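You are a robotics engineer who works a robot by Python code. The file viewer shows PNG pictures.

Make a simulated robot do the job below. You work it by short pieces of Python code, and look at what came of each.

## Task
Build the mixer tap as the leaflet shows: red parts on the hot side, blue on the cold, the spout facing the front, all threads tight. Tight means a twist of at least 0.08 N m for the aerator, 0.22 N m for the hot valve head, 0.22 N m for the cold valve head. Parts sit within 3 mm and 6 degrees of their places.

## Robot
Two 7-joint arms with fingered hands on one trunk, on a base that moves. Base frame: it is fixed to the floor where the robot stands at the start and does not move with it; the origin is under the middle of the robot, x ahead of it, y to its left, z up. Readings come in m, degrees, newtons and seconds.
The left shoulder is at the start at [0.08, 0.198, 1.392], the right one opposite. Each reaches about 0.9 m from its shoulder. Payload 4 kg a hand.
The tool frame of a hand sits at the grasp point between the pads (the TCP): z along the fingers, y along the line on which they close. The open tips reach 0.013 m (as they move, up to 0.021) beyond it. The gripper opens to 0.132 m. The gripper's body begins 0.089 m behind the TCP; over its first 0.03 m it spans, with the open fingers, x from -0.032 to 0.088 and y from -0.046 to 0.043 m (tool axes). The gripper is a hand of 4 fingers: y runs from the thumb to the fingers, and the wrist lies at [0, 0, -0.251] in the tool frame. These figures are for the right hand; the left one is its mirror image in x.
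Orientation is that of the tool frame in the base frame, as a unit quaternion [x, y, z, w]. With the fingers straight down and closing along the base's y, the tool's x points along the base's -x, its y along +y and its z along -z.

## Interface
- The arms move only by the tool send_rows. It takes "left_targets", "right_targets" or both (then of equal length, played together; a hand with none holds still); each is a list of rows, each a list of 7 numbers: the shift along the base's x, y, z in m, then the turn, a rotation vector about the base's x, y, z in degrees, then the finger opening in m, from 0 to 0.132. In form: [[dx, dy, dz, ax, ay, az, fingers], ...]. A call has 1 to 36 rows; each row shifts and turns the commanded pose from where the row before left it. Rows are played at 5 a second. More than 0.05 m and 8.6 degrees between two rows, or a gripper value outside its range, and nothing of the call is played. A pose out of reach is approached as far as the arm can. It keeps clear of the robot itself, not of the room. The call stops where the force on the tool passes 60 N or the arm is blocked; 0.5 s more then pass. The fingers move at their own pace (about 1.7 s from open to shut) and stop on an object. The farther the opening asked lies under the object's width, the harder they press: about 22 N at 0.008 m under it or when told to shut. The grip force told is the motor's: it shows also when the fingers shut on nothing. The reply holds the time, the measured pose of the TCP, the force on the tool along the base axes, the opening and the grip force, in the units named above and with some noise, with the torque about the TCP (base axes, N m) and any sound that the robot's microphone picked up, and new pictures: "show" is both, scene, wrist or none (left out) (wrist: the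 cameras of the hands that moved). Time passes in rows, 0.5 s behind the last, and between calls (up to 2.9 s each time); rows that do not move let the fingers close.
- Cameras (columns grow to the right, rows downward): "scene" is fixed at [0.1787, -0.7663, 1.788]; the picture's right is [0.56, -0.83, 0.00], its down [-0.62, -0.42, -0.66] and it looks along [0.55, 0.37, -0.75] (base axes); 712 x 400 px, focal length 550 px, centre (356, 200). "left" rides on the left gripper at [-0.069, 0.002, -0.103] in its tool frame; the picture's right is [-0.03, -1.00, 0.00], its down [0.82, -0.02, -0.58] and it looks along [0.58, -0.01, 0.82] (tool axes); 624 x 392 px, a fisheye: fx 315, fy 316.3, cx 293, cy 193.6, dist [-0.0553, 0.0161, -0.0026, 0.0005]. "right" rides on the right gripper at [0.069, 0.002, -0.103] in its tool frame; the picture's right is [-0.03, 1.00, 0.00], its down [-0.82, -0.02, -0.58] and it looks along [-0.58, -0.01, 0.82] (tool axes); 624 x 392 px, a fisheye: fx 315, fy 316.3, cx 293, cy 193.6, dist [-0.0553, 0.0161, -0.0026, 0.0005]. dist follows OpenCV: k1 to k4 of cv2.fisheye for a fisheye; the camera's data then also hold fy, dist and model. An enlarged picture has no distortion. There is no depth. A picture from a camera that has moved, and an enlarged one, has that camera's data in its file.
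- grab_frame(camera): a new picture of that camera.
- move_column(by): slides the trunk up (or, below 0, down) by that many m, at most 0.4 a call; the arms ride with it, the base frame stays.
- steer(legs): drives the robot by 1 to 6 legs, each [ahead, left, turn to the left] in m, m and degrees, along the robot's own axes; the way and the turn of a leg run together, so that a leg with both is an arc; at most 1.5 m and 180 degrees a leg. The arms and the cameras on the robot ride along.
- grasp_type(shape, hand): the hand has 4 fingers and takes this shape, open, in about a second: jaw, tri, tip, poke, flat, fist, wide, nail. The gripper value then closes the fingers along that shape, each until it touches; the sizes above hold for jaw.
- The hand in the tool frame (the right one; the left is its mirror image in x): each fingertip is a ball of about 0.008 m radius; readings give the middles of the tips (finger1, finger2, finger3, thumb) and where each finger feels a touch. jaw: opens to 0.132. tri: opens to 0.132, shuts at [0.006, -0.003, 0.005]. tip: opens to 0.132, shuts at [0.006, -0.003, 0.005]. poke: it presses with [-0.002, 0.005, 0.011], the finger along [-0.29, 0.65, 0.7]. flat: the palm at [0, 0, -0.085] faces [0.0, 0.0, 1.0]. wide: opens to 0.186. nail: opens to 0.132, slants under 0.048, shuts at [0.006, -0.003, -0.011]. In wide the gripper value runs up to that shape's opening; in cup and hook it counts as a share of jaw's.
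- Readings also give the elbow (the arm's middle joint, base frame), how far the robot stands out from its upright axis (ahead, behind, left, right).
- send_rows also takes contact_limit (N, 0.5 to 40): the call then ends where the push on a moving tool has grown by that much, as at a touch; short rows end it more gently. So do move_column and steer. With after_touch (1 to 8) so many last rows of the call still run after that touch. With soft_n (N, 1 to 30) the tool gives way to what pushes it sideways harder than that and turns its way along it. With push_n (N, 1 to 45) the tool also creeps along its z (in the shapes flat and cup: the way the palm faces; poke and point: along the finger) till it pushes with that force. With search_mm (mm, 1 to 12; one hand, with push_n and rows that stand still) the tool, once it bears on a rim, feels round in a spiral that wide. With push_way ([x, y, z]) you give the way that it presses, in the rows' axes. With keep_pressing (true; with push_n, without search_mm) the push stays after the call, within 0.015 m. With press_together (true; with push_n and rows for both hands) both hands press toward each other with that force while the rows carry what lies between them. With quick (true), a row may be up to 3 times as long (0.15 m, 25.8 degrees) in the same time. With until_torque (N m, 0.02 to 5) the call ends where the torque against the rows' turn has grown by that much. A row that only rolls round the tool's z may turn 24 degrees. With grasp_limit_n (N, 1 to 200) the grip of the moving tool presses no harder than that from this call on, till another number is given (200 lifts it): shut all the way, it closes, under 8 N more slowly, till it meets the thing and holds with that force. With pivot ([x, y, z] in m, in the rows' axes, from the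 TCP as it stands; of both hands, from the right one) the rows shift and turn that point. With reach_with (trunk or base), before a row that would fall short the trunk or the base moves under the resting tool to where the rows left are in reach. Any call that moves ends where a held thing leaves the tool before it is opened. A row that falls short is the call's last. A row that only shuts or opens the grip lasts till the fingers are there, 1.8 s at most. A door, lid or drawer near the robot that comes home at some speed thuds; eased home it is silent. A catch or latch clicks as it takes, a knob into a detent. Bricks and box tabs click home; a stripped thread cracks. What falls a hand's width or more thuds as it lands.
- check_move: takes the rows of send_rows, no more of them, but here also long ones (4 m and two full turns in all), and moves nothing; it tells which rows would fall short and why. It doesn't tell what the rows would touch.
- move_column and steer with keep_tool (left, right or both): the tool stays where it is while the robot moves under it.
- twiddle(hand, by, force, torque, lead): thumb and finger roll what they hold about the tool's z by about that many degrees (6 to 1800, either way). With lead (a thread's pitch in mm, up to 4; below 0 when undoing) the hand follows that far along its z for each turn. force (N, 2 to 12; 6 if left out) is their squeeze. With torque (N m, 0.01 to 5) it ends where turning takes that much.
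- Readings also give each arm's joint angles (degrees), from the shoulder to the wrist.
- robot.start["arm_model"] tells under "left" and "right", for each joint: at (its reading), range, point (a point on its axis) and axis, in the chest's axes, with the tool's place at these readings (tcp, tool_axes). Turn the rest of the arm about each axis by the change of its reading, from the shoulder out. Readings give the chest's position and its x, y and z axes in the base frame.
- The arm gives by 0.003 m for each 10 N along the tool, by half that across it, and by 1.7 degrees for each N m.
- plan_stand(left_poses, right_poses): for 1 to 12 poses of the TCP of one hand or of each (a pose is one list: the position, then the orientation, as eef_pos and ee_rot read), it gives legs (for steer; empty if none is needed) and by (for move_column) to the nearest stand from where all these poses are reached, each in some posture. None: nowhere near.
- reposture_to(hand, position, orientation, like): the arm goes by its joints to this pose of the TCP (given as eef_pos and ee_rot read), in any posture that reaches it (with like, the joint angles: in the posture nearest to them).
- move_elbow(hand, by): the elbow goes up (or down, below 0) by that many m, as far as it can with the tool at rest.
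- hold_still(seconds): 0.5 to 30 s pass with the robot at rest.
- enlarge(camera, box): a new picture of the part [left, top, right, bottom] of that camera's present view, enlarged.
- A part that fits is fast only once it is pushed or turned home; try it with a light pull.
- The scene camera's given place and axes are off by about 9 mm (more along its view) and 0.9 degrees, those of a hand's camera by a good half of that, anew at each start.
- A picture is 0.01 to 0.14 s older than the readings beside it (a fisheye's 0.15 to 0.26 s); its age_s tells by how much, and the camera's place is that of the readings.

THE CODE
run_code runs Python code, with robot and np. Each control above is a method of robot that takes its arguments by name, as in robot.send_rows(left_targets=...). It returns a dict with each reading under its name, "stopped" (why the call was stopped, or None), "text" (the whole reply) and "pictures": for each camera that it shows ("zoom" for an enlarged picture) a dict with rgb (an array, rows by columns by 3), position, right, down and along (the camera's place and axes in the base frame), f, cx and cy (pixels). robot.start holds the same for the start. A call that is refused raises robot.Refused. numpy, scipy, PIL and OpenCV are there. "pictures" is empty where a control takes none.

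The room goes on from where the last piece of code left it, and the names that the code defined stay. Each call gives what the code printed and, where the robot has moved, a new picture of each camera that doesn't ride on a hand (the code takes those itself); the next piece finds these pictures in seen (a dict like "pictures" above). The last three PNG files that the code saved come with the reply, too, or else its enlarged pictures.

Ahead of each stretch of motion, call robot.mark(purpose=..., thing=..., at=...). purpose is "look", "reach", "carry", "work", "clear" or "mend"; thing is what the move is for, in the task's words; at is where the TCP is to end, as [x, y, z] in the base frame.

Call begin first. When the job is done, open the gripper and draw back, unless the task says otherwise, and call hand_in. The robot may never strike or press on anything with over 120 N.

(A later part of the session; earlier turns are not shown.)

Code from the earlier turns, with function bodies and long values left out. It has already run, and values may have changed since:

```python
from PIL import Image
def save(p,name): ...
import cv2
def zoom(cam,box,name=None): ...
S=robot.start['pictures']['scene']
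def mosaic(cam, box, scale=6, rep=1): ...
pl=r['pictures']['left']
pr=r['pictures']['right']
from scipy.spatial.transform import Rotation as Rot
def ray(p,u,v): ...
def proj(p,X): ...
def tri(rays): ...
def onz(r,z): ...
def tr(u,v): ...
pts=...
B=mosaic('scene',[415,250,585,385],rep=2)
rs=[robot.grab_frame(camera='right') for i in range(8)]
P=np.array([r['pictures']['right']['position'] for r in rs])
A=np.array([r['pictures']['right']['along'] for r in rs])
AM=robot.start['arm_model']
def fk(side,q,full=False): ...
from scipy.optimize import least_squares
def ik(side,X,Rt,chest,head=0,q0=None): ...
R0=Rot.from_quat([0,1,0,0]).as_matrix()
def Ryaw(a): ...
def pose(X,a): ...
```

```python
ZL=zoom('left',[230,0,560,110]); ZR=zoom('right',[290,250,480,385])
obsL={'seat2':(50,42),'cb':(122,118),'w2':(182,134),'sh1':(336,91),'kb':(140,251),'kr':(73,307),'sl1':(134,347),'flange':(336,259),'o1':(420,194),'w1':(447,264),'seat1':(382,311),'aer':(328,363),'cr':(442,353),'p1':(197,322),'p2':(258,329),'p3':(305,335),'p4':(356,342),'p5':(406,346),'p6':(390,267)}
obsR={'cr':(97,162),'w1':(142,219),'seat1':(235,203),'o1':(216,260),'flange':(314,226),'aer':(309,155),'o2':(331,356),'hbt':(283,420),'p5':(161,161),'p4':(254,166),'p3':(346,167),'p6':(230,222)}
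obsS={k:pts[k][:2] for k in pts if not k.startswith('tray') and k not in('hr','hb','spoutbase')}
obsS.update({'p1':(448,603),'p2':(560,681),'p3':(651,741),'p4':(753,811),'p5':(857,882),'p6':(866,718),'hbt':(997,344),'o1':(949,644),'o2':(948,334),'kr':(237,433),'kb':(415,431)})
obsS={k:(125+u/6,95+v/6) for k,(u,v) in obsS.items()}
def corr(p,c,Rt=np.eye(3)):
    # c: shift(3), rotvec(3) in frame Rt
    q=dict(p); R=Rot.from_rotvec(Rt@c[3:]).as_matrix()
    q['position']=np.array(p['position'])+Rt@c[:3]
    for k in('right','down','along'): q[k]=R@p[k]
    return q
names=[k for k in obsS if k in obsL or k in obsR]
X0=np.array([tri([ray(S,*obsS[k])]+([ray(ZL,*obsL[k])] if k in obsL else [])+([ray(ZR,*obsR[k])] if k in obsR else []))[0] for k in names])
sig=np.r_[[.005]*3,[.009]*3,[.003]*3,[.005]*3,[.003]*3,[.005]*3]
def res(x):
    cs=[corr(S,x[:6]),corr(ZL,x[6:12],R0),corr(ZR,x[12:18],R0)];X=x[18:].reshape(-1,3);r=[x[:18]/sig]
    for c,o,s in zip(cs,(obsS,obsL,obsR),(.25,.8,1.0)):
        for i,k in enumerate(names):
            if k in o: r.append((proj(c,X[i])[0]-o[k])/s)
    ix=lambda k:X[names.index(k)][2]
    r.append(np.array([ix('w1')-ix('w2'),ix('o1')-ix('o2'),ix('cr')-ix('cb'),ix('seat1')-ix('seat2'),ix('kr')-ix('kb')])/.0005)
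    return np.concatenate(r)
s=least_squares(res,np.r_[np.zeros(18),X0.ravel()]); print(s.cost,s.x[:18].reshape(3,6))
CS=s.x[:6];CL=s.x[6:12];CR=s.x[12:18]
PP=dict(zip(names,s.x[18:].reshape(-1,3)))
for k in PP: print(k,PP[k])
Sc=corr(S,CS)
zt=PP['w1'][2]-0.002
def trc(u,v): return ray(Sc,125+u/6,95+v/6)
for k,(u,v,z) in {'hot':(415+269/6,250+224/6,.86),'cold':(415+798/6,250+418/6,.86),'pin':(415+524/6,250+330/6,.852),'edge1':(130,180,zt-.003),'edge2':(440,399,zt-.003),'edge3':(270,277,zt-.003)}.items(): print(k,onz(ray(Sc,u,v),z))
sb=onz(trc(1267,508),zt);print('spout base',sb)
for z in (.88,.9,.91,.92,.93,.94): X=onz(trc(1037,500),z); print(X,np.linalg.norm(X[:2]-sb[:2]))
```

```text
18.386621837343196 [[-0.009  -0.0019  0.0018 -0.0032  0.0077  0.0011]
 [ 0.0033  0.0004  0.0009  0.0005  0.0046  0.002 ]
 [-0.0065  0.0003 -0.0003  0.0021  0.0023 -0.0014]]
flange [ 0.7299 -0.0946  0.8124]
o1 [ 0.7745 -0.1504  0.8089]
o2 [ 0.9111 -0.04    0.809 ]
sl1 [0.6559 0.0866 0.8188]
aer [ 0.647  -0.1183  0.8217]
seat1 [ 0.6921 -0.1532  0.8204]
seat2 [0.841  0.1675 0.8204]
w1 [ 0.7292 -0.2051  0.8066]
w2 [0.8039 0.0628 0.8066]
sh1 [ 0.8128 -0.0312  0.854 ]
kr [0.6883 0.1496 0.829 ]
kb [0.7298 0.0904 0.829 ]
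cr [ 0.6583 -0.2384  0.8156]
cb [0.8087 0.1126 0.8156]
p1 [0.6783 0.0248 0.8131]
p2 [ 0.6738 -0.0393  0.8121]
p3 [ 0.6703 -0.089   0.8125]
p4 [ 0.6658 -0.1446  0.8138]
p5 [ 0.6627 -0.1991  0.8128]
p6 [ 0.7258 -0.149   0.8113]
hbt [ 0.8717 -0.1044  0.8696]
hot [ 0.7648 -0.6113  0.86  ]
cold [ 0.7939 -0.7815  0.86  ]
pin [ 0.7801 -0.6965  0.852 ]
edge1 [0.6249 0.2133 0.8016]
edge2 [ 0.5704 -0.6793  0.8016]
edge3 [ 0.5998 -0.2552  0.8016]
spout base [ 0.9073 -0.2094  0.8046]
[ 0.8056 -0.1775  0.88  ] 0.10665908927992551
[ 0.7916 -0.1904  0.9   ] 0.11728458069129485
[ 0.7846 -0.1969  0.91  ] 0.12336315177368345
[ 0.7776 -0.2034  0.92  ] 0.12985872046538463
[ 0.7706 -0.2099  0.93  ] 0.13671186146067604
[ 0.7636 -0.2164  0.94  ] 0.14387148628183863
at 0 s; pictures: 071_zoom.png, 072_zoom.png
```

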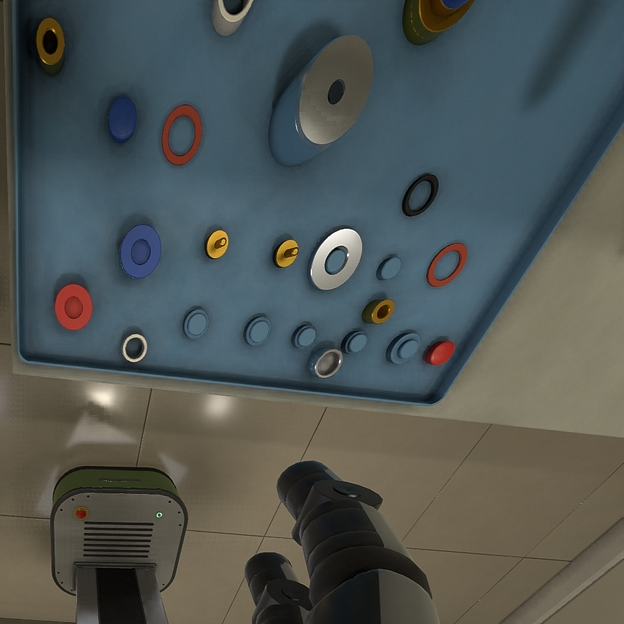

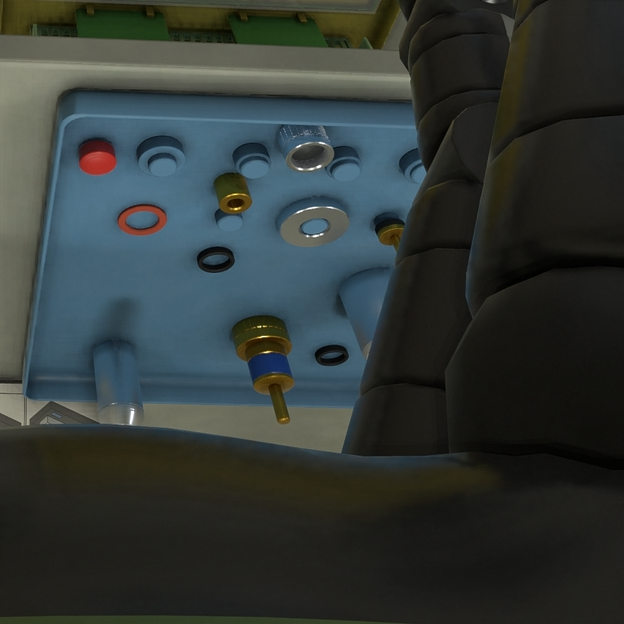

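```python
from scipy.spatial.transform import Slerp
LAST={'r':robot.start}
CMD={'right':dict(p=np.array([0.3607,-0.2843,0.9868]),R=R0.copy(),g=0.132),'left':dict(p=np.array([0.6203,0.1395,1.1295]),R=R0.copy(),g=0.132)}
def mkrows(side,wps,v=0.045,w=8.0,blend=0.05,acc=0.34,n=None,start=None):
    # wps: list of (pos, R or None, grip or None); corners rounded, eased in and out
    c=start or CMD[side]
    Ps=[c['p']]+[np.array(x[0],float) for x in wps]
    Rs=[c['R']]+[x[1] if len(x)>1 else None for x in wps]; Gs=[c['g']]+[x[2] if len(x)>2 else None for x in wps]
    if Rs[-1] is None: Rs[-1]=[r for r in Rs if r is not None][-1]
    if Gs[-1] is None: Gs[-1]=[g for g in Gs if g is not None][-1]
    L=np.r_[0,np.cumsum([max(np.linalg.norm(Ps[i+1]-Ps[i]),1e-5) for i in range(len(Ps)-1)])]
    u=np.linspace(0,L[-1],1500); Pa=np.array(Ps)
    P=np.stack([np.interp(u,L,Pa[:,k]) for k in range(3)],1)
    for i in range(1,len(Ps)-1):
        b=min(blend,(L[i]-L[i-1])*(.8 if i==1 else .5),(L[i+1]-L[i])*(.8 if i==len(Ps)-2 else .5))
        a0=Ps[i]+(Ps[i-1]-Ps[i])*b/(L[i]-L[i-1]); a1=Ps[i]+(Ps[i+1]-Ps[i])*b/(L[i+1]-L[i])
        m=np.abs(u-L[i])<b; t=((u[m]-L[i]+b)/(2*b))[:,None]
        P[m]=(1-t)**2*a0+2*t*(1-t)*Ps[i]+t**2*a1
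    ir=[i for i,r in enumerate(Rs) if r is not None]; ig=[i for i,g in enumerate(Gs) if g is not None]
    sl=Slerp(L[ir],Rot.from_matrix([Rs[i] for i in ir])); RR=sl(np.clip(u,0,L[-1]))
    ds=np.maximum(np.linalg.norm(np.diff(P,axis=0),axis=1)/v,np.degrees((RR[1:]*RR[:-1].inv()).magnitude())/w)+1e-9
    s=np.r_[0,np.cumsum(ds)]
    N=n or 1
    while True:
        k=np.arange(1,N+1); st=np.minimum(1,np.minimum(k*acc,(N+1-k)*acc))
        if n or st.sum()>=s[-1]: break
        N+=1
    us=np.interp(np.cumsum(st)/st.sum()*s[-1],s,u)
    rows=[];pp=c['p'];rp=Rot.from_matrix(c['R'])
    for x in us:
        p=np.array([np.interp(x,u,P[:,k]) for k in range(3)]); r=sl(min(max(x,0),L[-1]))
        rows.append([float(a) for a in np.r_[p-pp,np.degrees((r*rp.inv()).as_rotvec()),np.interp(x,L[ig],[Gs[i] for i in ig])]]);pp=p;rp=r
    return rows
def adv(side,rows):
    c=CMD[side]
    for r in rows:
        c['p']=c['p']+np.array(r[:3]); c['R']=Rot.from_rotvec(np.radians(r[3:6])).as_matrix()@c['R']; c['g']=r[6]
def rep(r,side='right'):
    LAST['r']=r
    R=Rot.from_quat(r[side+'_ee_rot']).as_matrix()
    print('t',r['time_s'],'stop',r['stopped'],'pos',r[side+'_eef_pos'],'cmd',CMD[side]['p'],'dR',np.degrees(Rot.from_matrix(R@CMD[side]['R'].T).as_rotvec()).round(2),'F',r[side+'_force'],'T',r[side+'_torque'],'w',r[side+'_gripper_width'],'gf',r[side+'_grip_force'])
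    known=('time_s','left_','right_','trunk','robot x','stands','chest')
    for l in r['text'].split('\n'):
        if not l.startswith(known): print('  >',l)
def send(rows,side='right',**kw):
    r=robot.send_rows(**{side+'_targets':rows},**kw); adv(side,rows); rep(r,side); return r
rl=mkrows('left',[((0.50,0.36,1.13),),((0.22,0.47,1.13),Ryaw(60),0.132)])
rr=mkrows('right',[((0.385,-0.04,1.135),Ryaw(3.5),0.132)],n=len(rl))
print(len(rl),robot.check_move(left_targets=rl,right_targets=rr)['text'])
print(ik('left',(0.22,0.47,1.13),Ryaw(60),np.array([0,0,1.39])),ik('right',(0.385,-0.04,1.135),Ryaw(3.5),np.array([0,0,1.39])))
```

```text
15 left hand would fall short: row 7, 8, 9, 10, 11, 12, 13, 14, 15 (row 7: joint 3, 6 at its end (1 is at the shoulder); short by 0.012 m and 1.0 degrees; no clear posture reaches the last pose from here; it does with the base -0.141 m ahead and -0.141 to the left; it does with the tool turned by [13.0, -7.0, 0.0] degrees about the base axes; with reach_with the robot looks for a place from which the rows are in reach)
right hand would fall short: row 2, 3, 4, 5, 6, 7, 8, 9, 10, 11, 12, 13, 14, 15 (row 2: the arm would meet the robot's body; short by 0.012 m and 0.0 degrees; no clear posture reaches the last pose from here; it does with the base -0.2 m ahead and 0.0 to the left; it does with the tool turned by [22.0, -20.0, 0.0] degrees about the base axes; with reach_with the robot looks for a place from which the rows are in reach)
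left fingertips at the last pose, as now bent (base frame): [[0.163, 0.523, 1.125], [0.145, 0.492, 1.125], [0.273, 0.418, 1.125], [0.291, 0.449, 1.125]]
right fingertips at the last pose, as now bent (base frame): [[0.361, 0.032, 1.131], [0.397, 0.035, 1.131], [0.406, -0.113, 1.131], [0.371, -0.115, 1.131]]
(array([  62.2631,  -52.751 ,   95.    ,   83.5814,  105.5489,  164.    , -166.6601]), np.float64(57.84828426512587)) (array([-27.0183, -38.2757,  95.    ,  68.3672, 105.7898, 164.    ,  39.2682]), np.float64(56.95413448753726))
at 0 s; pictures: scene
```

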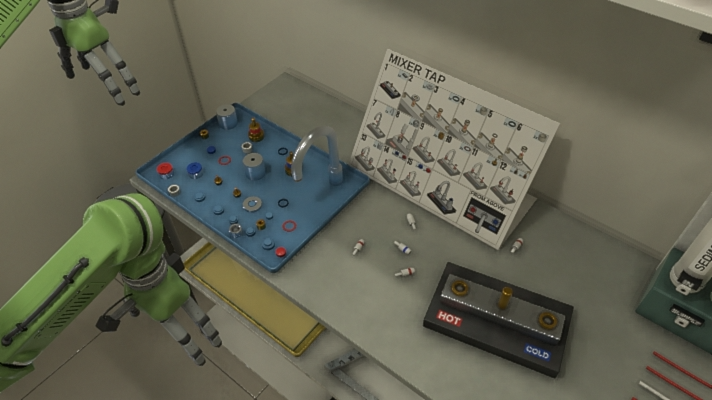

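```python
for dz in (0.15,0.1,0.05,0,-0.05,-0.1,-0.15,-0.2,-0.25,-0.3):
    line=''
    for r_ in np.arange(0.2,0.67,0.025):
        q,e=ik('right',(0.077+r_,-0.197,dz-0.251),R0,np.zeros(3),q0=[0,20,40,40,120,140,20]); line+=' #' if e<1 else ' .'
    print('%5.2f'%dz,line)
print('      ',' '.join('%d'%(x*10) for x in np.arange(0.2,0.67,0.025)+1e-6))
```

```text
0.15  . . . . . . . . . . . . . . . # # # .
 0.10  . . . . . . . . . . . . . . # # # # .
 0.05  . . . . . . . . . . . . # # # # # # .
 0.00  . . . . . . . . . . . # # # # # # # .
-0.05  . . . . . . . . . # # # # # # # # # .
-0.10  . . # # # # # # # # # # # # # # # # .
-0.15  # # # # # # # # # # # # # # # # # # .
-0.20  # # # # # # # # # # # # # # # # # . .
-0.25  # # # # # # # # # # # # # # # # . . .
-0.30  # # # # # # # # # # # # # # # . . . .
       2 2 2 2 3 3 3 3 4 4 4 4 5 5 5 5 6 6 6
at 0 s; pictures: none, as the robot has not moved
```

```python
BASE=np.array([0.300,-0.065]);HD=-3.3
Rb=Rot.from_euler('z',HD,degrees=True).as_matrix()
tgt=Rb.T@(np.array([0.75,-0.098,1.045])-np.r_[BASE,0]);print(tgt)
rl=mkrows('left',[((0.47,0.36,1.04),),((0.20,0.50,0.99),Ryaw(76),0.132)])
rr=mkrows('right',[((0.44,-0.17,1.0),),(tgt,Ryaw(30-HD),0.132)],n=len(rl))
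c=robot.check_move(left_targets=rl,right_targets=rr);print(len(rl),c['text'])
```

```text
[ 0.4512 -0.007   1.045 ]
16 every row is in reach
left fingertips at the last pose, as now bent (base frame): [[0.131, 0.536, 0.985], [0.122, 0.501, 0.985], [0.265, 0.465, 0.985], [0.274, 0.5, 0.985]]
right fingertips at the last pose, as now bent (base frame): [[0.394, 0.045, 1.041], [0.424, 0.065, 1.041], [0.505, -0.059, 1.041], [0.475, -0.079, 1.041]]
at 0 s; pictures: scene
```

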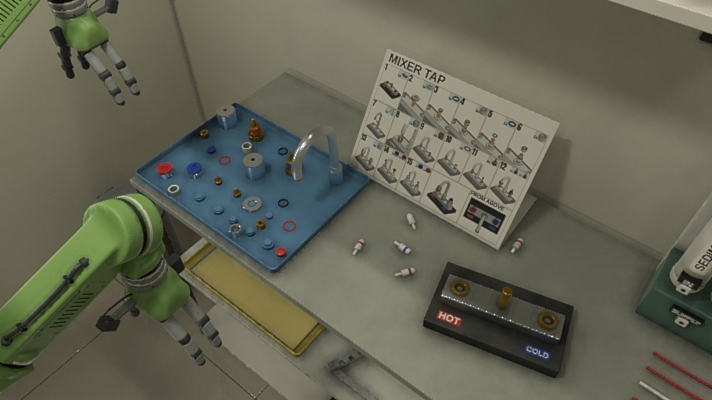

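```python
import os,glob
from scipy.ndimage import map_coordinates, gaussian_filter
FULL={}
def frame(cam):
    p=robot.grab_frame(camera=cam)['pictures'][cam]; p['cam']=cam; p['Rc']=np.stack([p['right'],p['down'],p['along']],1); FULL[cam]=p; return p
CAL={'scene':np.zeros(6),'left':np.zeros(6),'right':np.zeros(6)}
for c in CAL: frame(c)
CAL['scene']=np.r_[FULL['scene']['Rc'].T@CS[:3],FULL['scene']['Rc'].T@CS[3:]]
CAL['left']=np.r_[FULL['left']['Rc'].T@R0@CL[:3],FULL['left']['Rc'].T@R0@CL[3:]]
CAL['right']=np.r_[FULL['right']['Rc'].T@R0@CR[:3],FULL['right']['Rc'].T@R0@CR[3:]]
def cc(p,cal=None): return corr(p,(cal or CAL)[p['cam']],p['Rc'])
def shot(cam,X,half=0.03):
    F=FULL[cam]; H,W=F['rgb'].shape[:2]; u,v=proj(cc(F),X)[0]; h=max(half/np.linalg.norm(X-F['position'])*F['f'],8)
    h=min(h,max(8,min(u,v,W-u,H-v))); u=np.clip(u,h,W-h);v=np.clip(v,h,H-h)
    p=robot.enlarge(camera=cam,box=[int(round(a)) for a in (u-h,v-h,u+h,v+h)])['pictures']['zoom']; p['cam']=cam;p['Rc']=F['Rc']; return p
def circ(C,r,th,n=None):
    if n is None: a,b=np.array([1.,0,0]),np.array([0,1.,0])
    else:
        n=np.array(n)/np.linalg.norm(n); a=np.array([1.,0,0])-n*n[0]; a/=np.linalg.norm(a); b=np.cross(n,a)
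    return np.array(C)+r*(np.cos(th)[:,None]*a+np.sin(th)[:,None]*b)
TH=np.linspace(0,2*np.pi,72,endpoint=False)
def over(p,circles=(),marks=(),gain=1.4,sc=1):
    im=(p['rgb'].astype(float)*gain).clip(0,255).astype('uint8').copy(); q=cc(p)
    if sc!=1: im=cv2.resize(im,None,fx=sc,fy=sc,interpolation=cv2.INTER_CUBIC)
    f=lambda u,v:(int((u*sc-.5)*16),int((v*sc-.5)*16))
    for c in circles:
        for u,v in proj(q,circ(c[0],c[1],TH[::2],c[2] if len(c)>2 else None)):
            if abs(u)<5e3 and abs(v)<5e3: cv2.circle(im,f(u,v),16,(0,255,0),-1,cv2.LINE_AA,4)
    for X in marks:
        u,v=proj(q,X)[0]
        if abs(u)<5e3 and abs(v)<5e3: cv2.circle(im,f(u,v),40,(255,0,255),-1,cv2.LINE_AA,4)
    return im
def sheet(ims,name,cols=3):
    h=max(i.shape[0] for i in ims);w=max(i.shape[1] for i in ims);rows=-(-len(ims)//cols)
    o=np.zeros((h*rows,w*min(cols,len(ims)),3),'uint8')
    for k,i in enumerate(ims): o[k//cols*h:k//cols*h+i.shape[0],k%cols*w:k%cols*w+i.shape[1]]=i
    Image.fromarray(o).save(name)
for k,(u,v,z) in {'sl2':(731,302,.8188),'j1':(671,582,.815),'j2':(558,510,.815),'sh2':(601,89,.854),'hrt':(769,143,.8696)}.items(): PP[k]=onz(trc(u,v),z)
PP['hot']=np.array([0.7648,-0.6113,0.86]);PP['cold']=np.array([0.7939,-0.7815,0.86]);PP['pin']=onz(ray(Sc,415+555/6,250+244/6),0.90);PP['spout']=sb
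print(PP['pin'])
V0={}
for k in PP:
    V0['scene',k]=shot('scene',PP[k],0.07)
    if k in obsL and k not in('seat2','cb','w2','sh1'): V0['left',k]=shot('left',PP[k],0.05)
    if k in obsR: V0['right',k]=shot('right',PP[k],0.05)
print(V0['scene','flange']['f'],V0['left','kr']['f'],V0['right','flange']['f'])
sheet([over(V0[c,k],[(PP[k],r)]) for k,r in(('flange',.021),('w1',.0145)) for c in('scene','left','right')],'a.png')
```

```text
[ 0.7826 -0.6955  0.9   ]
3725.4 2327.8 2327.8
at 0 s; pictures: none, as the robot has not moved
```

View /workdir/runs/start0/a.png

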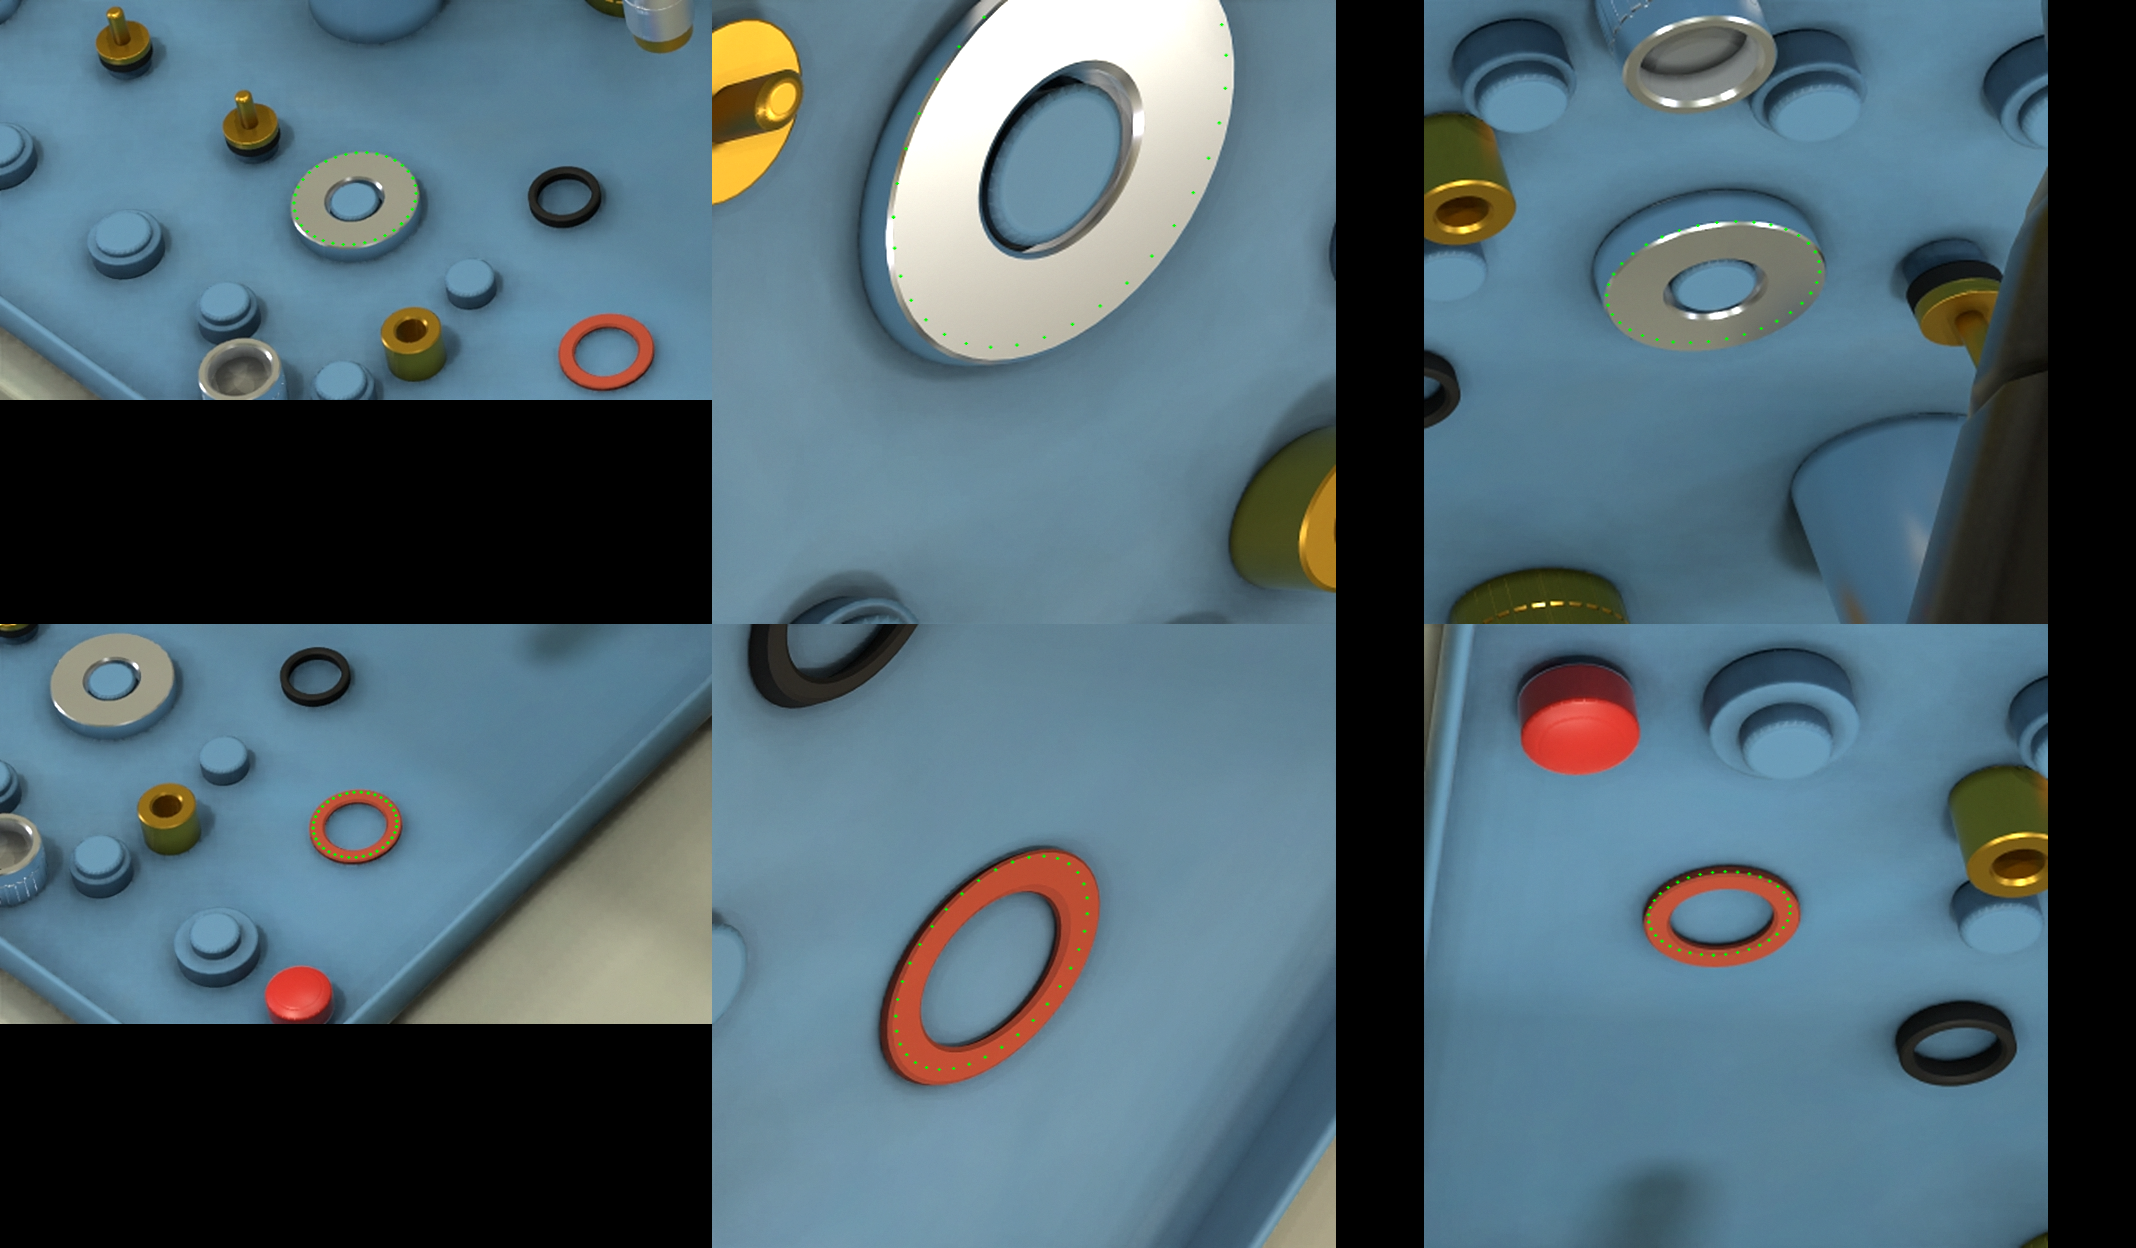

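```python
robot.mark(purpose='reach',thing='flange ring (step 2)',at=[0.73,-0.095,0.81])
r=robot.send_rows(left_targets=rl,right_targets=rr); adv('left',rl);adv('right',rr);rep(r,'left');rep(r)
r=robot.grasp_type(shape='nail',hand='right'); print(r['right_fingertips'],r['right_gripper_width'])
r=robot.steer(legs=[[float(BASE[0]),float(BASE[1]),0.0],[0,0,HD]] if False else [[0.298,-0.0565,HD]]); print(r['text'])
```

```text
t 4.3 stop None pos [0.1995, 0.5008, 0.9899] cmd [0.2  0.5  0.99] dR [-0.16  0.02 -0.22] F [-0.2, 0.8, -0.5] T [0.01, 0.03, 0.0] w 0.1319 gf 0.0
  > left joints allow a turn about the tool's z of: [40.0, -330.0]
  > right joints allow a turn about the tool's z of: [160.0, -200.0]
t 4.3 stop None pos [0.4495, -0.0081, 1.0456] cmd [ 0.4512 -0.007   1.045 ] dR [-0.08 -0.14  0.16] F [0.3, -0.9, -0.3] T [-0.01, 0.0, 0.0] w 0.1319 gf 0.0
  > left joints allow a turn about the tool's z of: [40.0, -330.0]
  > right joints allow a turn about the tool's z of: [160.0, -200.0]
[[0.0178, 0.0739, 0.0055], [-0.018, 0.0736, 0.0041], [-0.0184, -0.0747, 0.0049], [0.0181, -0.0741, 0.0048]] 0.1319
time_s: 8.1
left_eef_pos: [0.5179, 0.424, 0.99]
left_ee_rot: [-0.594, 0.805, 0.0, -0.001]
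left_force: [0.3, 0.5, 0.6]
left_torque: [-0.01, 0.01, -0.01]
left_gripper_width: 0.1319
left_grip_force: 0.1
left_shape: jaw
left_fingertips: [[-0.0174, 0.0743, 0.0055], [0.0182, 0.0741, 0.0051], [0.0181, -0.074, 0.0058], [-0.0184, -0.0747, 0.0047]]
left_joint angles: [68.8, -39.4, 79.2, 72.4, 120.5, 147.3, -142.6]
left_elbow: [0.3933, 0.1534, 1.16]
right_eef_pos: [0.7424, -0.0975, 1.045]
right_ee_rot: [-0.262, 0.965, 0.001, -0.001]
right_force: [-0.2, -0.2, 0.3]
right_torque: [0.0, 0.02, -0.03]
right_gripper_width: 0.1319
right_grip_force: 0.1
right_shape: nail
right_fingertips: [[0.0178, 0.0739, 0.0055], [-0.018, 0.0736, 0.0041], [-0.0184, -0.0747, 0.0049], [0.0181, -0.0741, 0.0048]]
right_joint angles: [-27.2, -12.6, 74.3, 56.7, 104.9, 164.8, 8.7]
right_elbow: [0.4778, -0.2149, 1.1858]
trunk travel left (down, up): [-0.805, 0.035]
robot x, y, heading: [0.2911, -0.0613, -2.7]
stands out: [0.519, 0.275, 0.596, 0.289]
chest position: [0.2949, -0.063, 1.3955]
chest axes: [[0.9985, -0.0548, -0.0024], [0.0548, 0.9985, -0.0007], [0.0024, 0.0006, 1.0]]
at 8 s; pictures: scene
```

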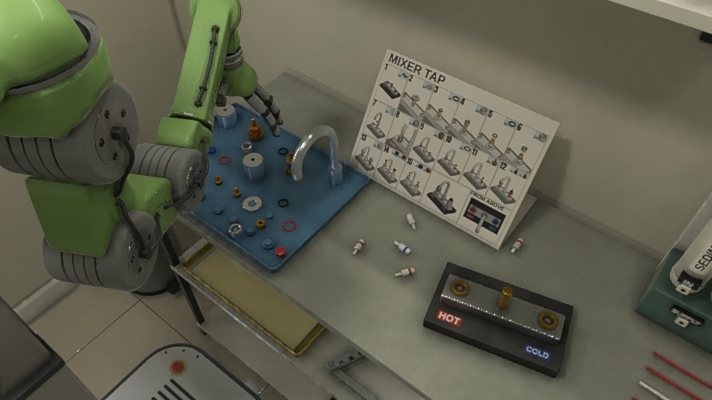

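```python
al=np.array([-0.577,-0.0144,0.8166]);al/=np.linalg.norm(al); rt=np.array([-0.025,0.9997,0]);rt-=al*(al@rt);rt/=np.linalg.norm(rt)
MC=np.stack([rt,np.cross(al,rt),al],1); MP=np.array([0.069,0.0017,-0.103])
def toolpose(p=None):
    p=p or FULL['right']; R=p['Rc']@MC.T; return np.array(p['position'])-R@MP,R
def yawof(R): return np.degrees(np.arctan2(R[1,1],R[0,1]))-90
p=frame('right'); print(toolpose(),yawof(toolpose()[1]))
Image.fromarray(over(p,marks=list(PP.values()),sc=2)).save('a.png')
```

```text
(array([ 0.7414, -0.0976,  1.0444]), array([[-0.8641, -0.5032,  0.0002],
       [-0.5032,  0.8641,  0.    ],
       [-0.0002, -0.0001, -1.    ]])) 30.216208173512413
at 8 s; pictures: a.png
```

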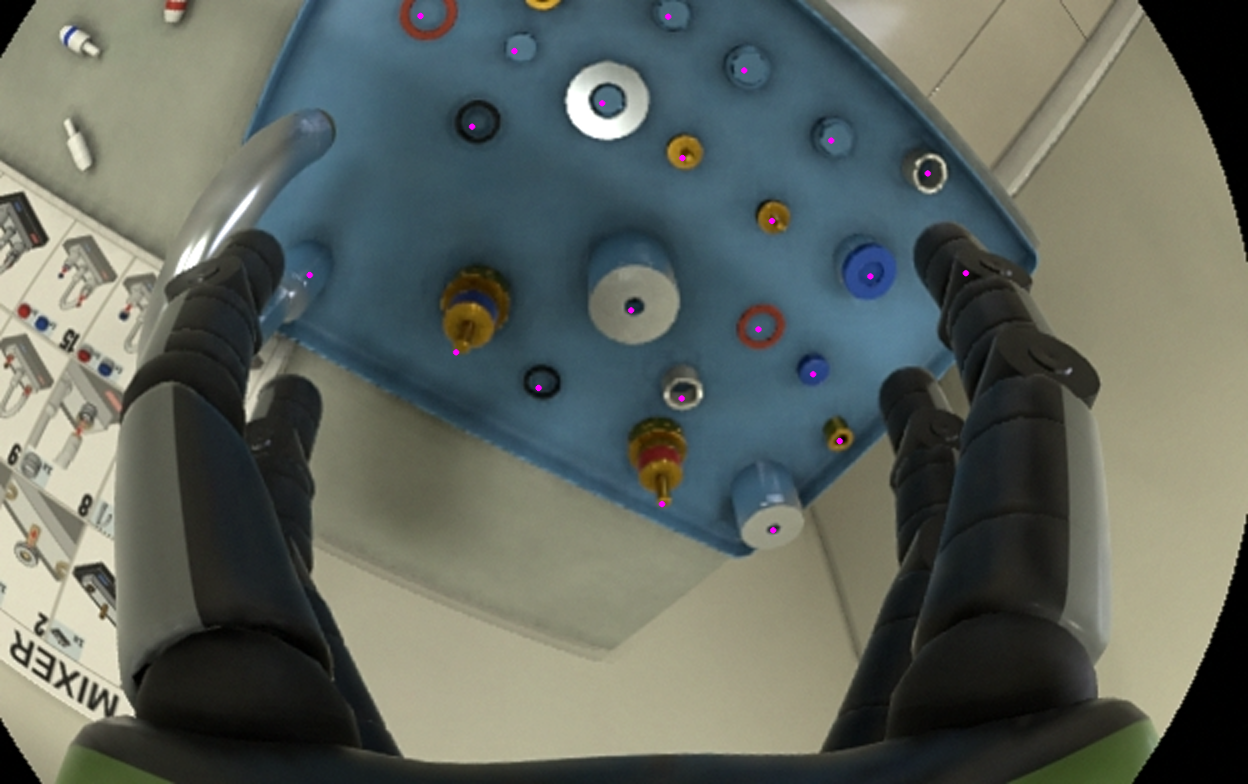

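```python
from scipy.optimize import minimize
def rect(p,C,half,res=1e-4,n=None):
    g=np.arange(-half,half+res/2,res); xx,yy=np.meshgrid(g,g)
    X=np.array(C)+np.stack([xx.ravel(),yy.ravel(),0*xx.ravel()],1)
    uv=proj(cc(p),X).astype('f4')-0.5
    im=cv2.remap(p['rgb'].astype('f4'),uv[:,0].reshape(xx.shape),uv[:,1].reshape(xx.shape),cv2.INTER_CUBIC,borderMode=cv2.BORDER_REPLICATE)
    return im,g
def fitc(p,C,r,dxy=0.004,dr=0.001,res=1e-4,th=None,sm=1.5):
    half=r+dxy+dr+0.002; im,g=rect(p,C,half,res); im=np.sqrt(np.maximum(im,0)+4)
    gx=np.stack([gaussian_filter(im[...,k],sm,order=(0,1)) for k in range(3)],-1); gy=np.stack([gaussian_filter(im[...,k],sm,order=(1,0)) for k in range(3)],-1)
    th=np.linspace(0,2*np.pi,120,endpoint=False) if th is None else th; cs,sn=np.cos(th),np.sin(th); c0=half/res
    A=(gx*gx).sum(-1);B=(gx*gy).sum(-1);D=(gy*gy).sum(-1)
    def sc(x,y,rr,order=1):
        u=c0+(x[...,None]+rr*cs)/res; v=c0+(y[...,None]+rr*sn)/res
        if order==0: ui=np.rint(u).astype(int);vi=np.rint(v).astype(int); a,b,d=A[vi,ui],B[vi,ui],D[vi,ui]
        else: a,b,d=[map_coordinates(M,[v,u],order=1) for M in (A,B,D)]
        e=np.sqrt(np.maximum(a*cs*cs+2*b*cs*sn+d*sn*sn,0)); return np.sqrt(e+.01).mean(-1)
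    st=2*res; gg=np.arange(-dxy,dxy+st/2,st); xx,yy=np.meshgrid(gg,gg); best=(-1,)
    for rr in np.arange(r-dr,r+dr+st/2,st):
        s=sc(xx,yy,rr,0); i=np.unravel_index(s.argmax(),s.shape)
        if s[i]>best[0]: best=(s[i],xx[i],yy[i],rr)
    f=lambda x:-float(sc(np.array([x[0]*res]),np.array([x[1]*res]),(x[2]*res if dr>0 else r))[0])
    x0=np.array(best[1:])/res; o=minimize(f,x0,method='Nelder-Mead',options=dict(initial_simplex=np.vstack([x0,x0+np.eye(3)]),xatol=.05,fatol=1e-4))
    return np.array(C)+np.r_[o.x[:2]*res,0],(o.x[2]*res if dr>0 else r),-o.fun
V1={k:shot('right',PP[k],0.045) for k in ['flange','o1','o2','sl1','sl2','seat2','w1','w2','sh1','sh2','kb','cb','j1','j2','hbt','hrt']}
RAD={'flange':.0215,'o1':.0115,'o2':.0115,'sl1':.012,'sl2':.012,'seat1':.0095,'seat2':.0095,'w1':.016,'w2':.016,'sh1':.0235,'sh2':.0235,'kb':.017,'kr':.017,'cb':.0105,'cr':.0105,'j1':.009,'j2':.009,'aer':.013}
OBS=[];ims=[]
for k in RAD:
    for nm,p in [('S',V0.get(('scene',k))),('L',V0.get(('left',k))),('R0',V0.get(('right',k))),('R1',V1.get(k))]:
        if p is None: continue
        C,r_,s_=fitc(p,PP[k],RAD[k],0.005,0.0014,res=1.5e-4); OBS.append((k,nm,p,C,r_,s_))
        print(k,nm,((C-PP[k])*1000).round(1)[:2],round(r_*2000,1),round(s_,2),end=' | ')
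    print()
```

```text
flange S [-0.9 -0.5] 44.2 0.76 | flange L [-0.8 -0.8] 43.2 0.97 | flange R0 [1.3 0.7] 44.4 0.69 | flange R1 [-2.8  2.1] 43.3 1.39 | 
o1 S [-0.4 -0.7] 25.1 0.93 | o1 L [-5.  -0.5] 20.2 0.19 | o1 R0 [3.1 0.5] 25.4 0.91 | o1 R1 [-3.7  1.8] 25.5 0.71 | 
o2 S [-1.   0.2] 25.0 0.9 | o2 R0 [4.7 1.7] 25.5 0.83 | o2 R1 [-3.6  1. ] 25.0 0.77 | 
sl1 S [-0.2  0.6] 25.2 1.1 | sl1 L [-1.  -0.9] 25.2 1.31 | sl1 R1 [-0.8  1.8] 25.0 1.22 | 
sl2 S [-1.2 -0.9] 25.3 0.99 | sl2 R1 [-3.3 -0.6] 25.1 1.12 | 
seat1 S [-0.7 -0.8] 19.9 0.85 | seat1 L [-0.7 -0.6] 20.0 0.98 | seat1 R0 [1.2 0.5] 20.2 0.99 | 
seat2 S [-0.5 -0. ] 20.3 0.96 | seat2 R1 [-0.9  0.5] 20.0 0.96 | 
w1 S [-0.7 -0.9] 32.7 0.9 | w1 L [-0.6 -0.7] 32.1 1.04 | w1 R0 [2.3 0.8] 32.4 0.92 | w1 R1 [-3.2  3.1] 31.8 0.98 | 
w2 S [-1.3 -0.3] 32.8 0.83 | w2 R1 [-1.9  1.3] 32.0 0.91 | 
sh1 S [-1.1 -1.5] 47.2 0.62 | sh1 R1 [-3.   0.5] 46.5 0.94 | 
sh2 S [-3.4 -4.6] 49.9 0.51 | sh2 R1 [-1.6 -1. ] 46.8 0.64 | 
kb S [-1.7 -2. ] 36.0 0.71 | kb L [-2.9 -0.5] 31.2 0.37 | kb R1 [-1.4 -0.5] 35.7 0.67 | 
kr S [-1.9 -1.9] 36.1 0.85 | kr L [-0.8 -0.4] 36.0 1.12 | 
cb S [-0.3 -0.2] 21.4 0.57 | cb R1 [-1.   0.8] 21.2 0.66 | 
cr S [-0.6 -0.8] 21.7 0.84 | cr L [-0.7 -0.5] 21.9 0.89 | cr R0 [1.2 0.5] 22.0 0.9 | 
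j1 S [-0.6 -0.8] 19.0 0.84 | j1 R1 [-3.3 -0. ] 19.0 1.16 | 
j2 S [ 0.2 -0.1] 19.0 0.84 | j2 R1 [-1.9  0.5] 19.1 1.08 | 
aer S [-0.8 -0.6] 27.2 0.79 | aer L [-0.9 -1.2] 26.7 0.97 | aer R0 [1.2 0.5] 27.2 0.85 |
at 8 s; pictures: 155_zoom.png, 156_zoom.png, 157_zoom.png
```

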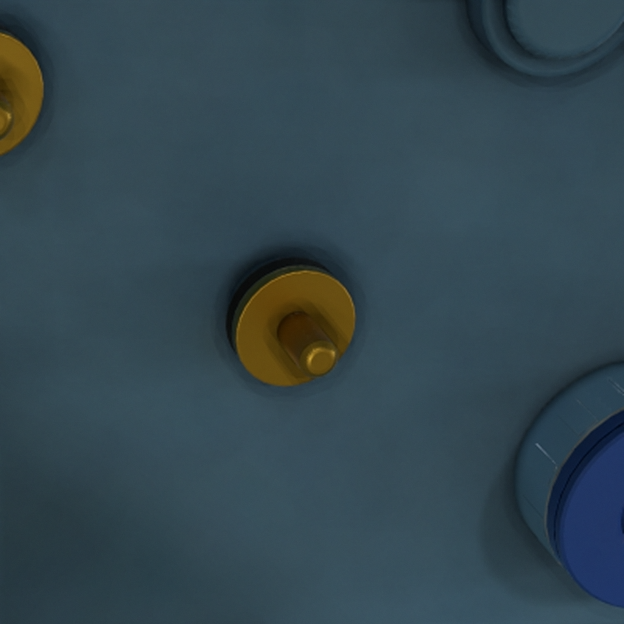

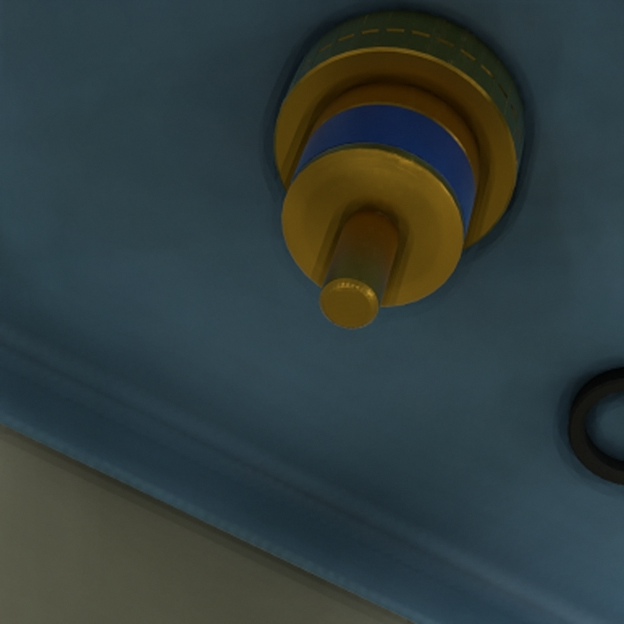

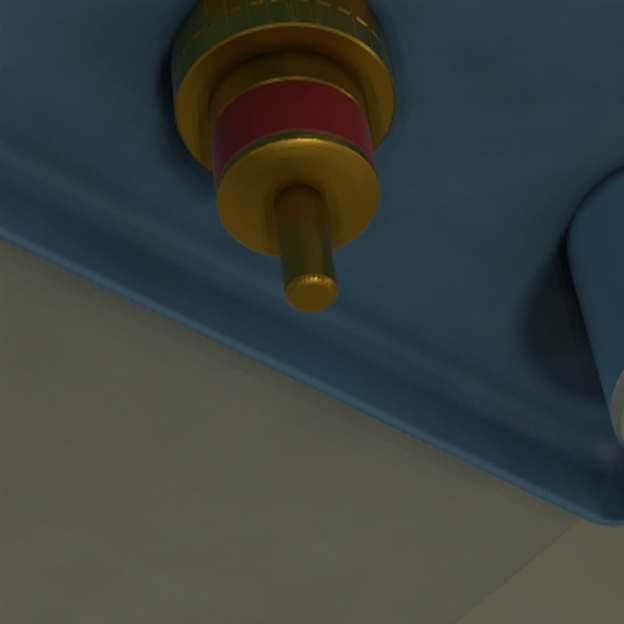

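```python
def blank(): Image.fromarray(np.zeros((8,8,3),'uint8')).save('z.png')
BO=[]  # (name, picture(no rgb needed), uv, sigma m)
for k,nm,p,C,r_,s_ in OBS:
    if s_<0.55: continue
    BO.append((k,p,proj(cc(p),C)[0],{'o':.0006,'w':.0003,'c':.0006,'k':.0005}.get(k[0],.0003)))
def bundle(verbose=True):
    nm=sorted(set(b[0] for b in BO)); cams=['scene','left','right']
    def res(x):
        cal={c:x[6*i:6*i+6] for i,c in enumerate(cams)}; X=dict(zip(nm,x[18:].reshape(-1,3))); r=[x[:18]/sig]
        for k,p,uv,s in BO:
            q=cc(p,cal); r.append((proj(q,X[k])[0]-uv)/q['f']*np.linalg.norm(X[k]-q['position'])/s)
        r.append(np.array([X[a][2]-X[b][2] for a,b in(('w1','w2'),('o1','o2'),('cr','cb'),('seat1','seat2'),('kr','kb'),('sl1','sl2'),('j1','j2'),('sh1','sh2'),('hot','cold'),('hbt','hrt')) if a in X and b in X])/.0004)
        r.append(np.array([X[k][2]-PP[k][2] for k in nm])/.02)
        return np.concatenate(r)
    s=least_squares(res,np.r_[np.concatenate([CAL[c] for c in cams]),np.concatenate([PP[k] for k in nm])],loss='soft_l1',x_scale=1e-3)
    for i,c in enumerate(cams): CAL[c]=s.x[6*i:6*i+6]
    for k,X in zip(nm,s.x[18:].reshape(-1,3)): PP[k]=X
    sd=np.sqrt(np.diag(np.linalg.inv(s.jac.T@s.jac)))
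    print('cost',s.cost,len(s.fun)-len(s.x),'right cal tool',MC@CAL['right'][:3],CAL['right'][3:],'sd',sd[12:18])
    if verbose: print({k:PP[k].round(4).tolist() for k in nm})
    rr=s.fun[18:18+2*len(BO)].reshape(-1,2); print('bad',[(b[0],b[1]['cam'],e.round(1).tolist()) for b,e in zip(BO,rr) if np.abs(e).max()>2.5])
bundle()
sp=shot('right',np.array([0.82,-0.2,0.93]),0.08)
sheet([over(sp),over(shot('scene',np.array([0.85,-0.2,0.90]),0.11))],'a.png')
```

```text
cost 11.644668860472908 62 right cal tool [-0.0069 -0.0032 -0.0041] [ 0.01    0.0039 -0.0051] sd [0.0026 0.003  0.0021 0.0028 0.0036 0.0035]
{'aer': [0.6442, -0.1195, 0.8245], 'cb': [0.8059, 0.1105, 0.8182], 'cr': [0.6554, -0.2388, 0.8182], 'flange': [0.7265, -0.0956, 0.815], 'j1': [0.7299, -0.0459, 0.8204], 'j2': [0.7347, 0.0188, 0.8203], 'kb': [0.727, 0.0882, 0.8301], 'kr': [0.6858, 0.1473, 0.8301], 'o1': [0.7704, -0.1516, 0.8121], 'o2': [0.9057, -0.0413, 0.8121], 'seat1': [0.6892, -0.1541, 0.8227], 'seat2': [0.8381, 0.1654, 0.8227], 'sh1': [0.8098, -0.0328, 0.8548], 'sh2': [0.9099, 0.1489, 0.8548], 'sl1': [0.6535, 0.0845, 0.8231], 'sl2': [0.8613, 0.0385, 0.8231], 'w1': [0.726, -0.2055, 0.8091], 'w2': [0.8004, 0.0613, 0.809]}
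bad []
at 8 s; pictures: a.png
```

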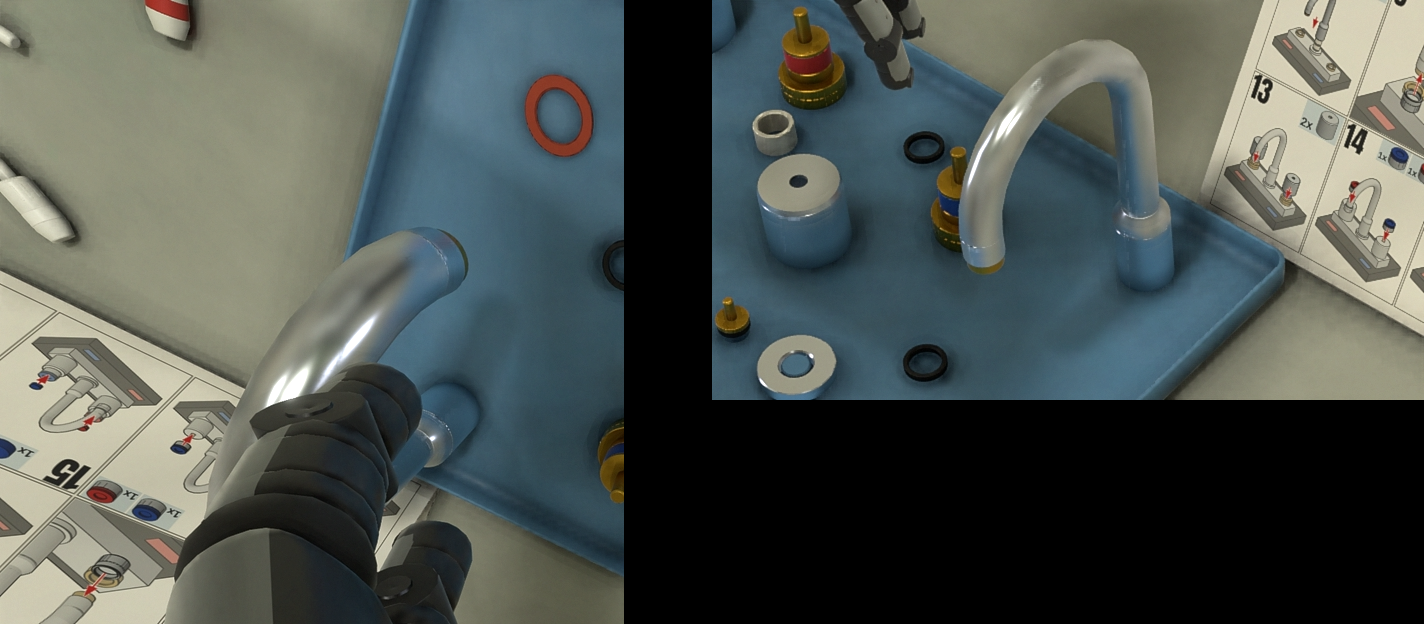

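```python
ss=shot('scene',np.array([0.85,-0.2,0.90]),0.11)
out,e=tri([ray(cc(sp),436,259),ray(cc(ss),274,260)]);print('outlet',out,e)
hub,e=tri([ray(cc(sp),420,438),ray(cc(ss),431,216)]);print('hubtop',hub,e)
sb=onz(ray(cc(ss),435,268),0.8075);print('base',sb,np.linalg.norm(sb[:2]-out[:2]))
def sync(side='right',g=None):
    p=frame('right'); P,R=toolpose(p); CMD['right']['p']=P; CMD['right']['R']=R
    if g is not None: CMD['right']['g']=g
sync(); CMD['right']['R']=Ryaw(yawof(CMD['right']['R']))
rows=mkrows('right',[((0.728,-0.092,1.02),None,0.056)],n=5)
print(robot.check_move(right_targets=rows)['text'])
r=send(rows)
print(r['right_fingertips'])
p=frame('right');print(toolpose()[0]); Image.fromarray(over(p,marks=list(PP.values()),sc=2)).save('a.png')
```

```text
outlet [ 0.7741 -0.2046  0.9229] [0.0004, 0.0004]
hubtop [ 0.8968 -0.2136  0.855 ] [0.0004, 0.0004]
base [ 0.9011 -0.2117  0.8075] 0.12727650117695752
every row is in reach
right fingertips at the last pose, as now bent (base frame): [[0.674, -0.036, 1.016], [0.705, -0.018, 1.016], [0.78, -0.146, 1.016], [0.749, -0.164, 1.016]]
t 9.5 stop None pos [0.7252, -0.0916, 1.0193] cmd [ 0.728 -0.092  1.02 ] dR [0.   0.   0.16] F [0.8, 0.7, 0.0] T [0.01, 0.01, -0.01] w 0.0732 gf 0.1
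  > right joints allow a turn about the tool's z of: [160.0, -200.0]
[[0.018, 0.0387, -0.0015], [-0.018, 0.0381, -0.0016], [-0.0175, -0.0381, -0.0024], [0.0186, -0.0465, 0.005]]
[ 0.7258 -0.0916  1.0195]
at 10 s; pictures: scene, a.png
```

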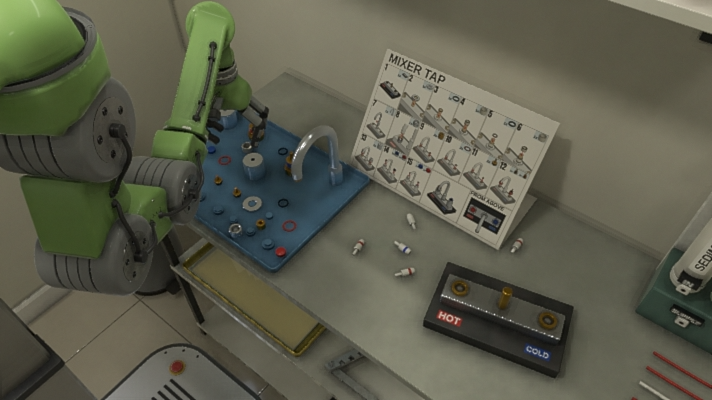

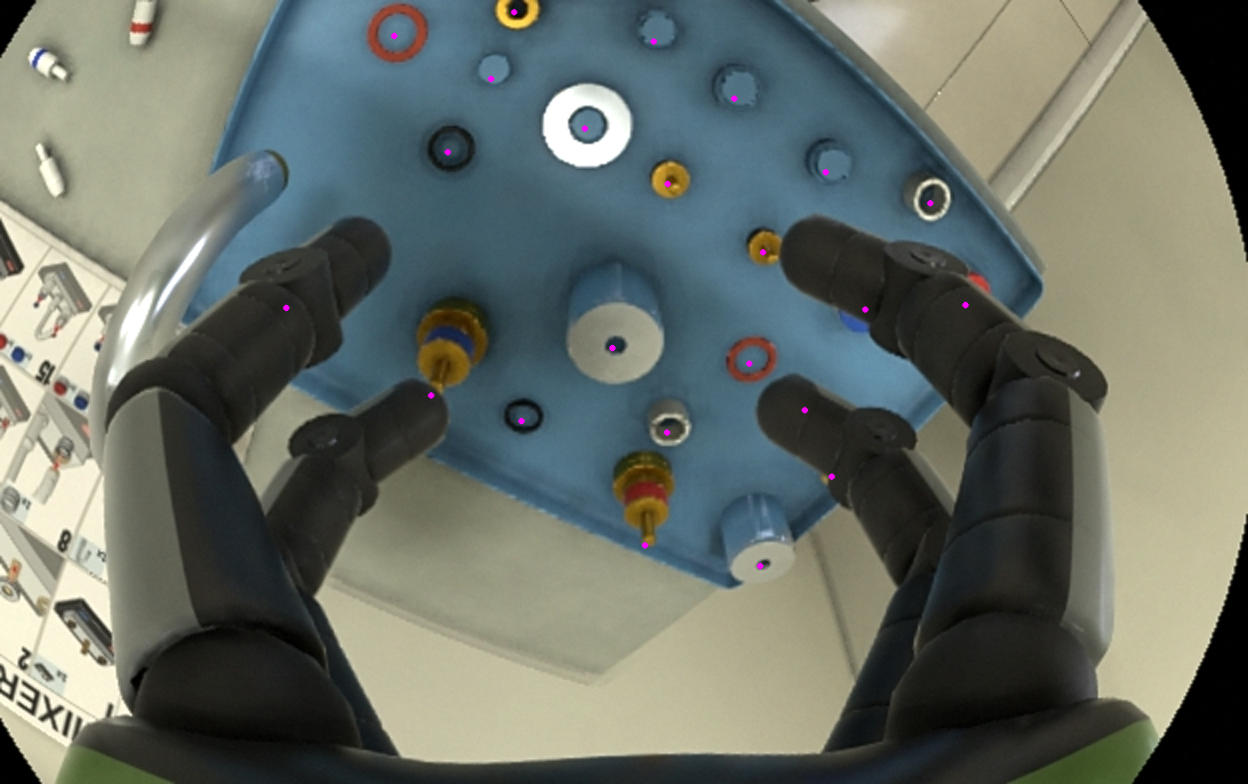

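```python
r=robot.move_column(by=-0.14); CMD['right']['p'][2]-=0.14; CMD['left']['p'][2]-=0.14; rep(r); print(r['right_fingertips'],r['chest position'],r['right_joint angles'])
p=frame('right');print(toolpose()[0]); Image.fromarray(over(p,marks=list(PP.values()),sc=2)).save('a.png')
```

```text
t 12.1 stop None pos [0.7257, -0.0919, 0.8801] cmd [ 0.728 -0.092  0.88 ] dR [0.   0.   0.16] F [-0.5, 0.4, 0.7] T [-0.01, -0.03, 0.01] w 0.0555 gf 0.0
[[0.0187, 0.0357, -0.0059], [-0.0177, 0.0368, -0.0065], [-0.0176, -0.0362, -0.0057], [0.0187, -0.0363, -0.0051]] [0.293, -0.064, 1.2592] [-28.8, -16.0, 71.7, 59.8, 113.9, 154.9, 19.3]
[ 0.7271 -0.0925  0.8794]
at 12 s; pictures: scene, a.png
```

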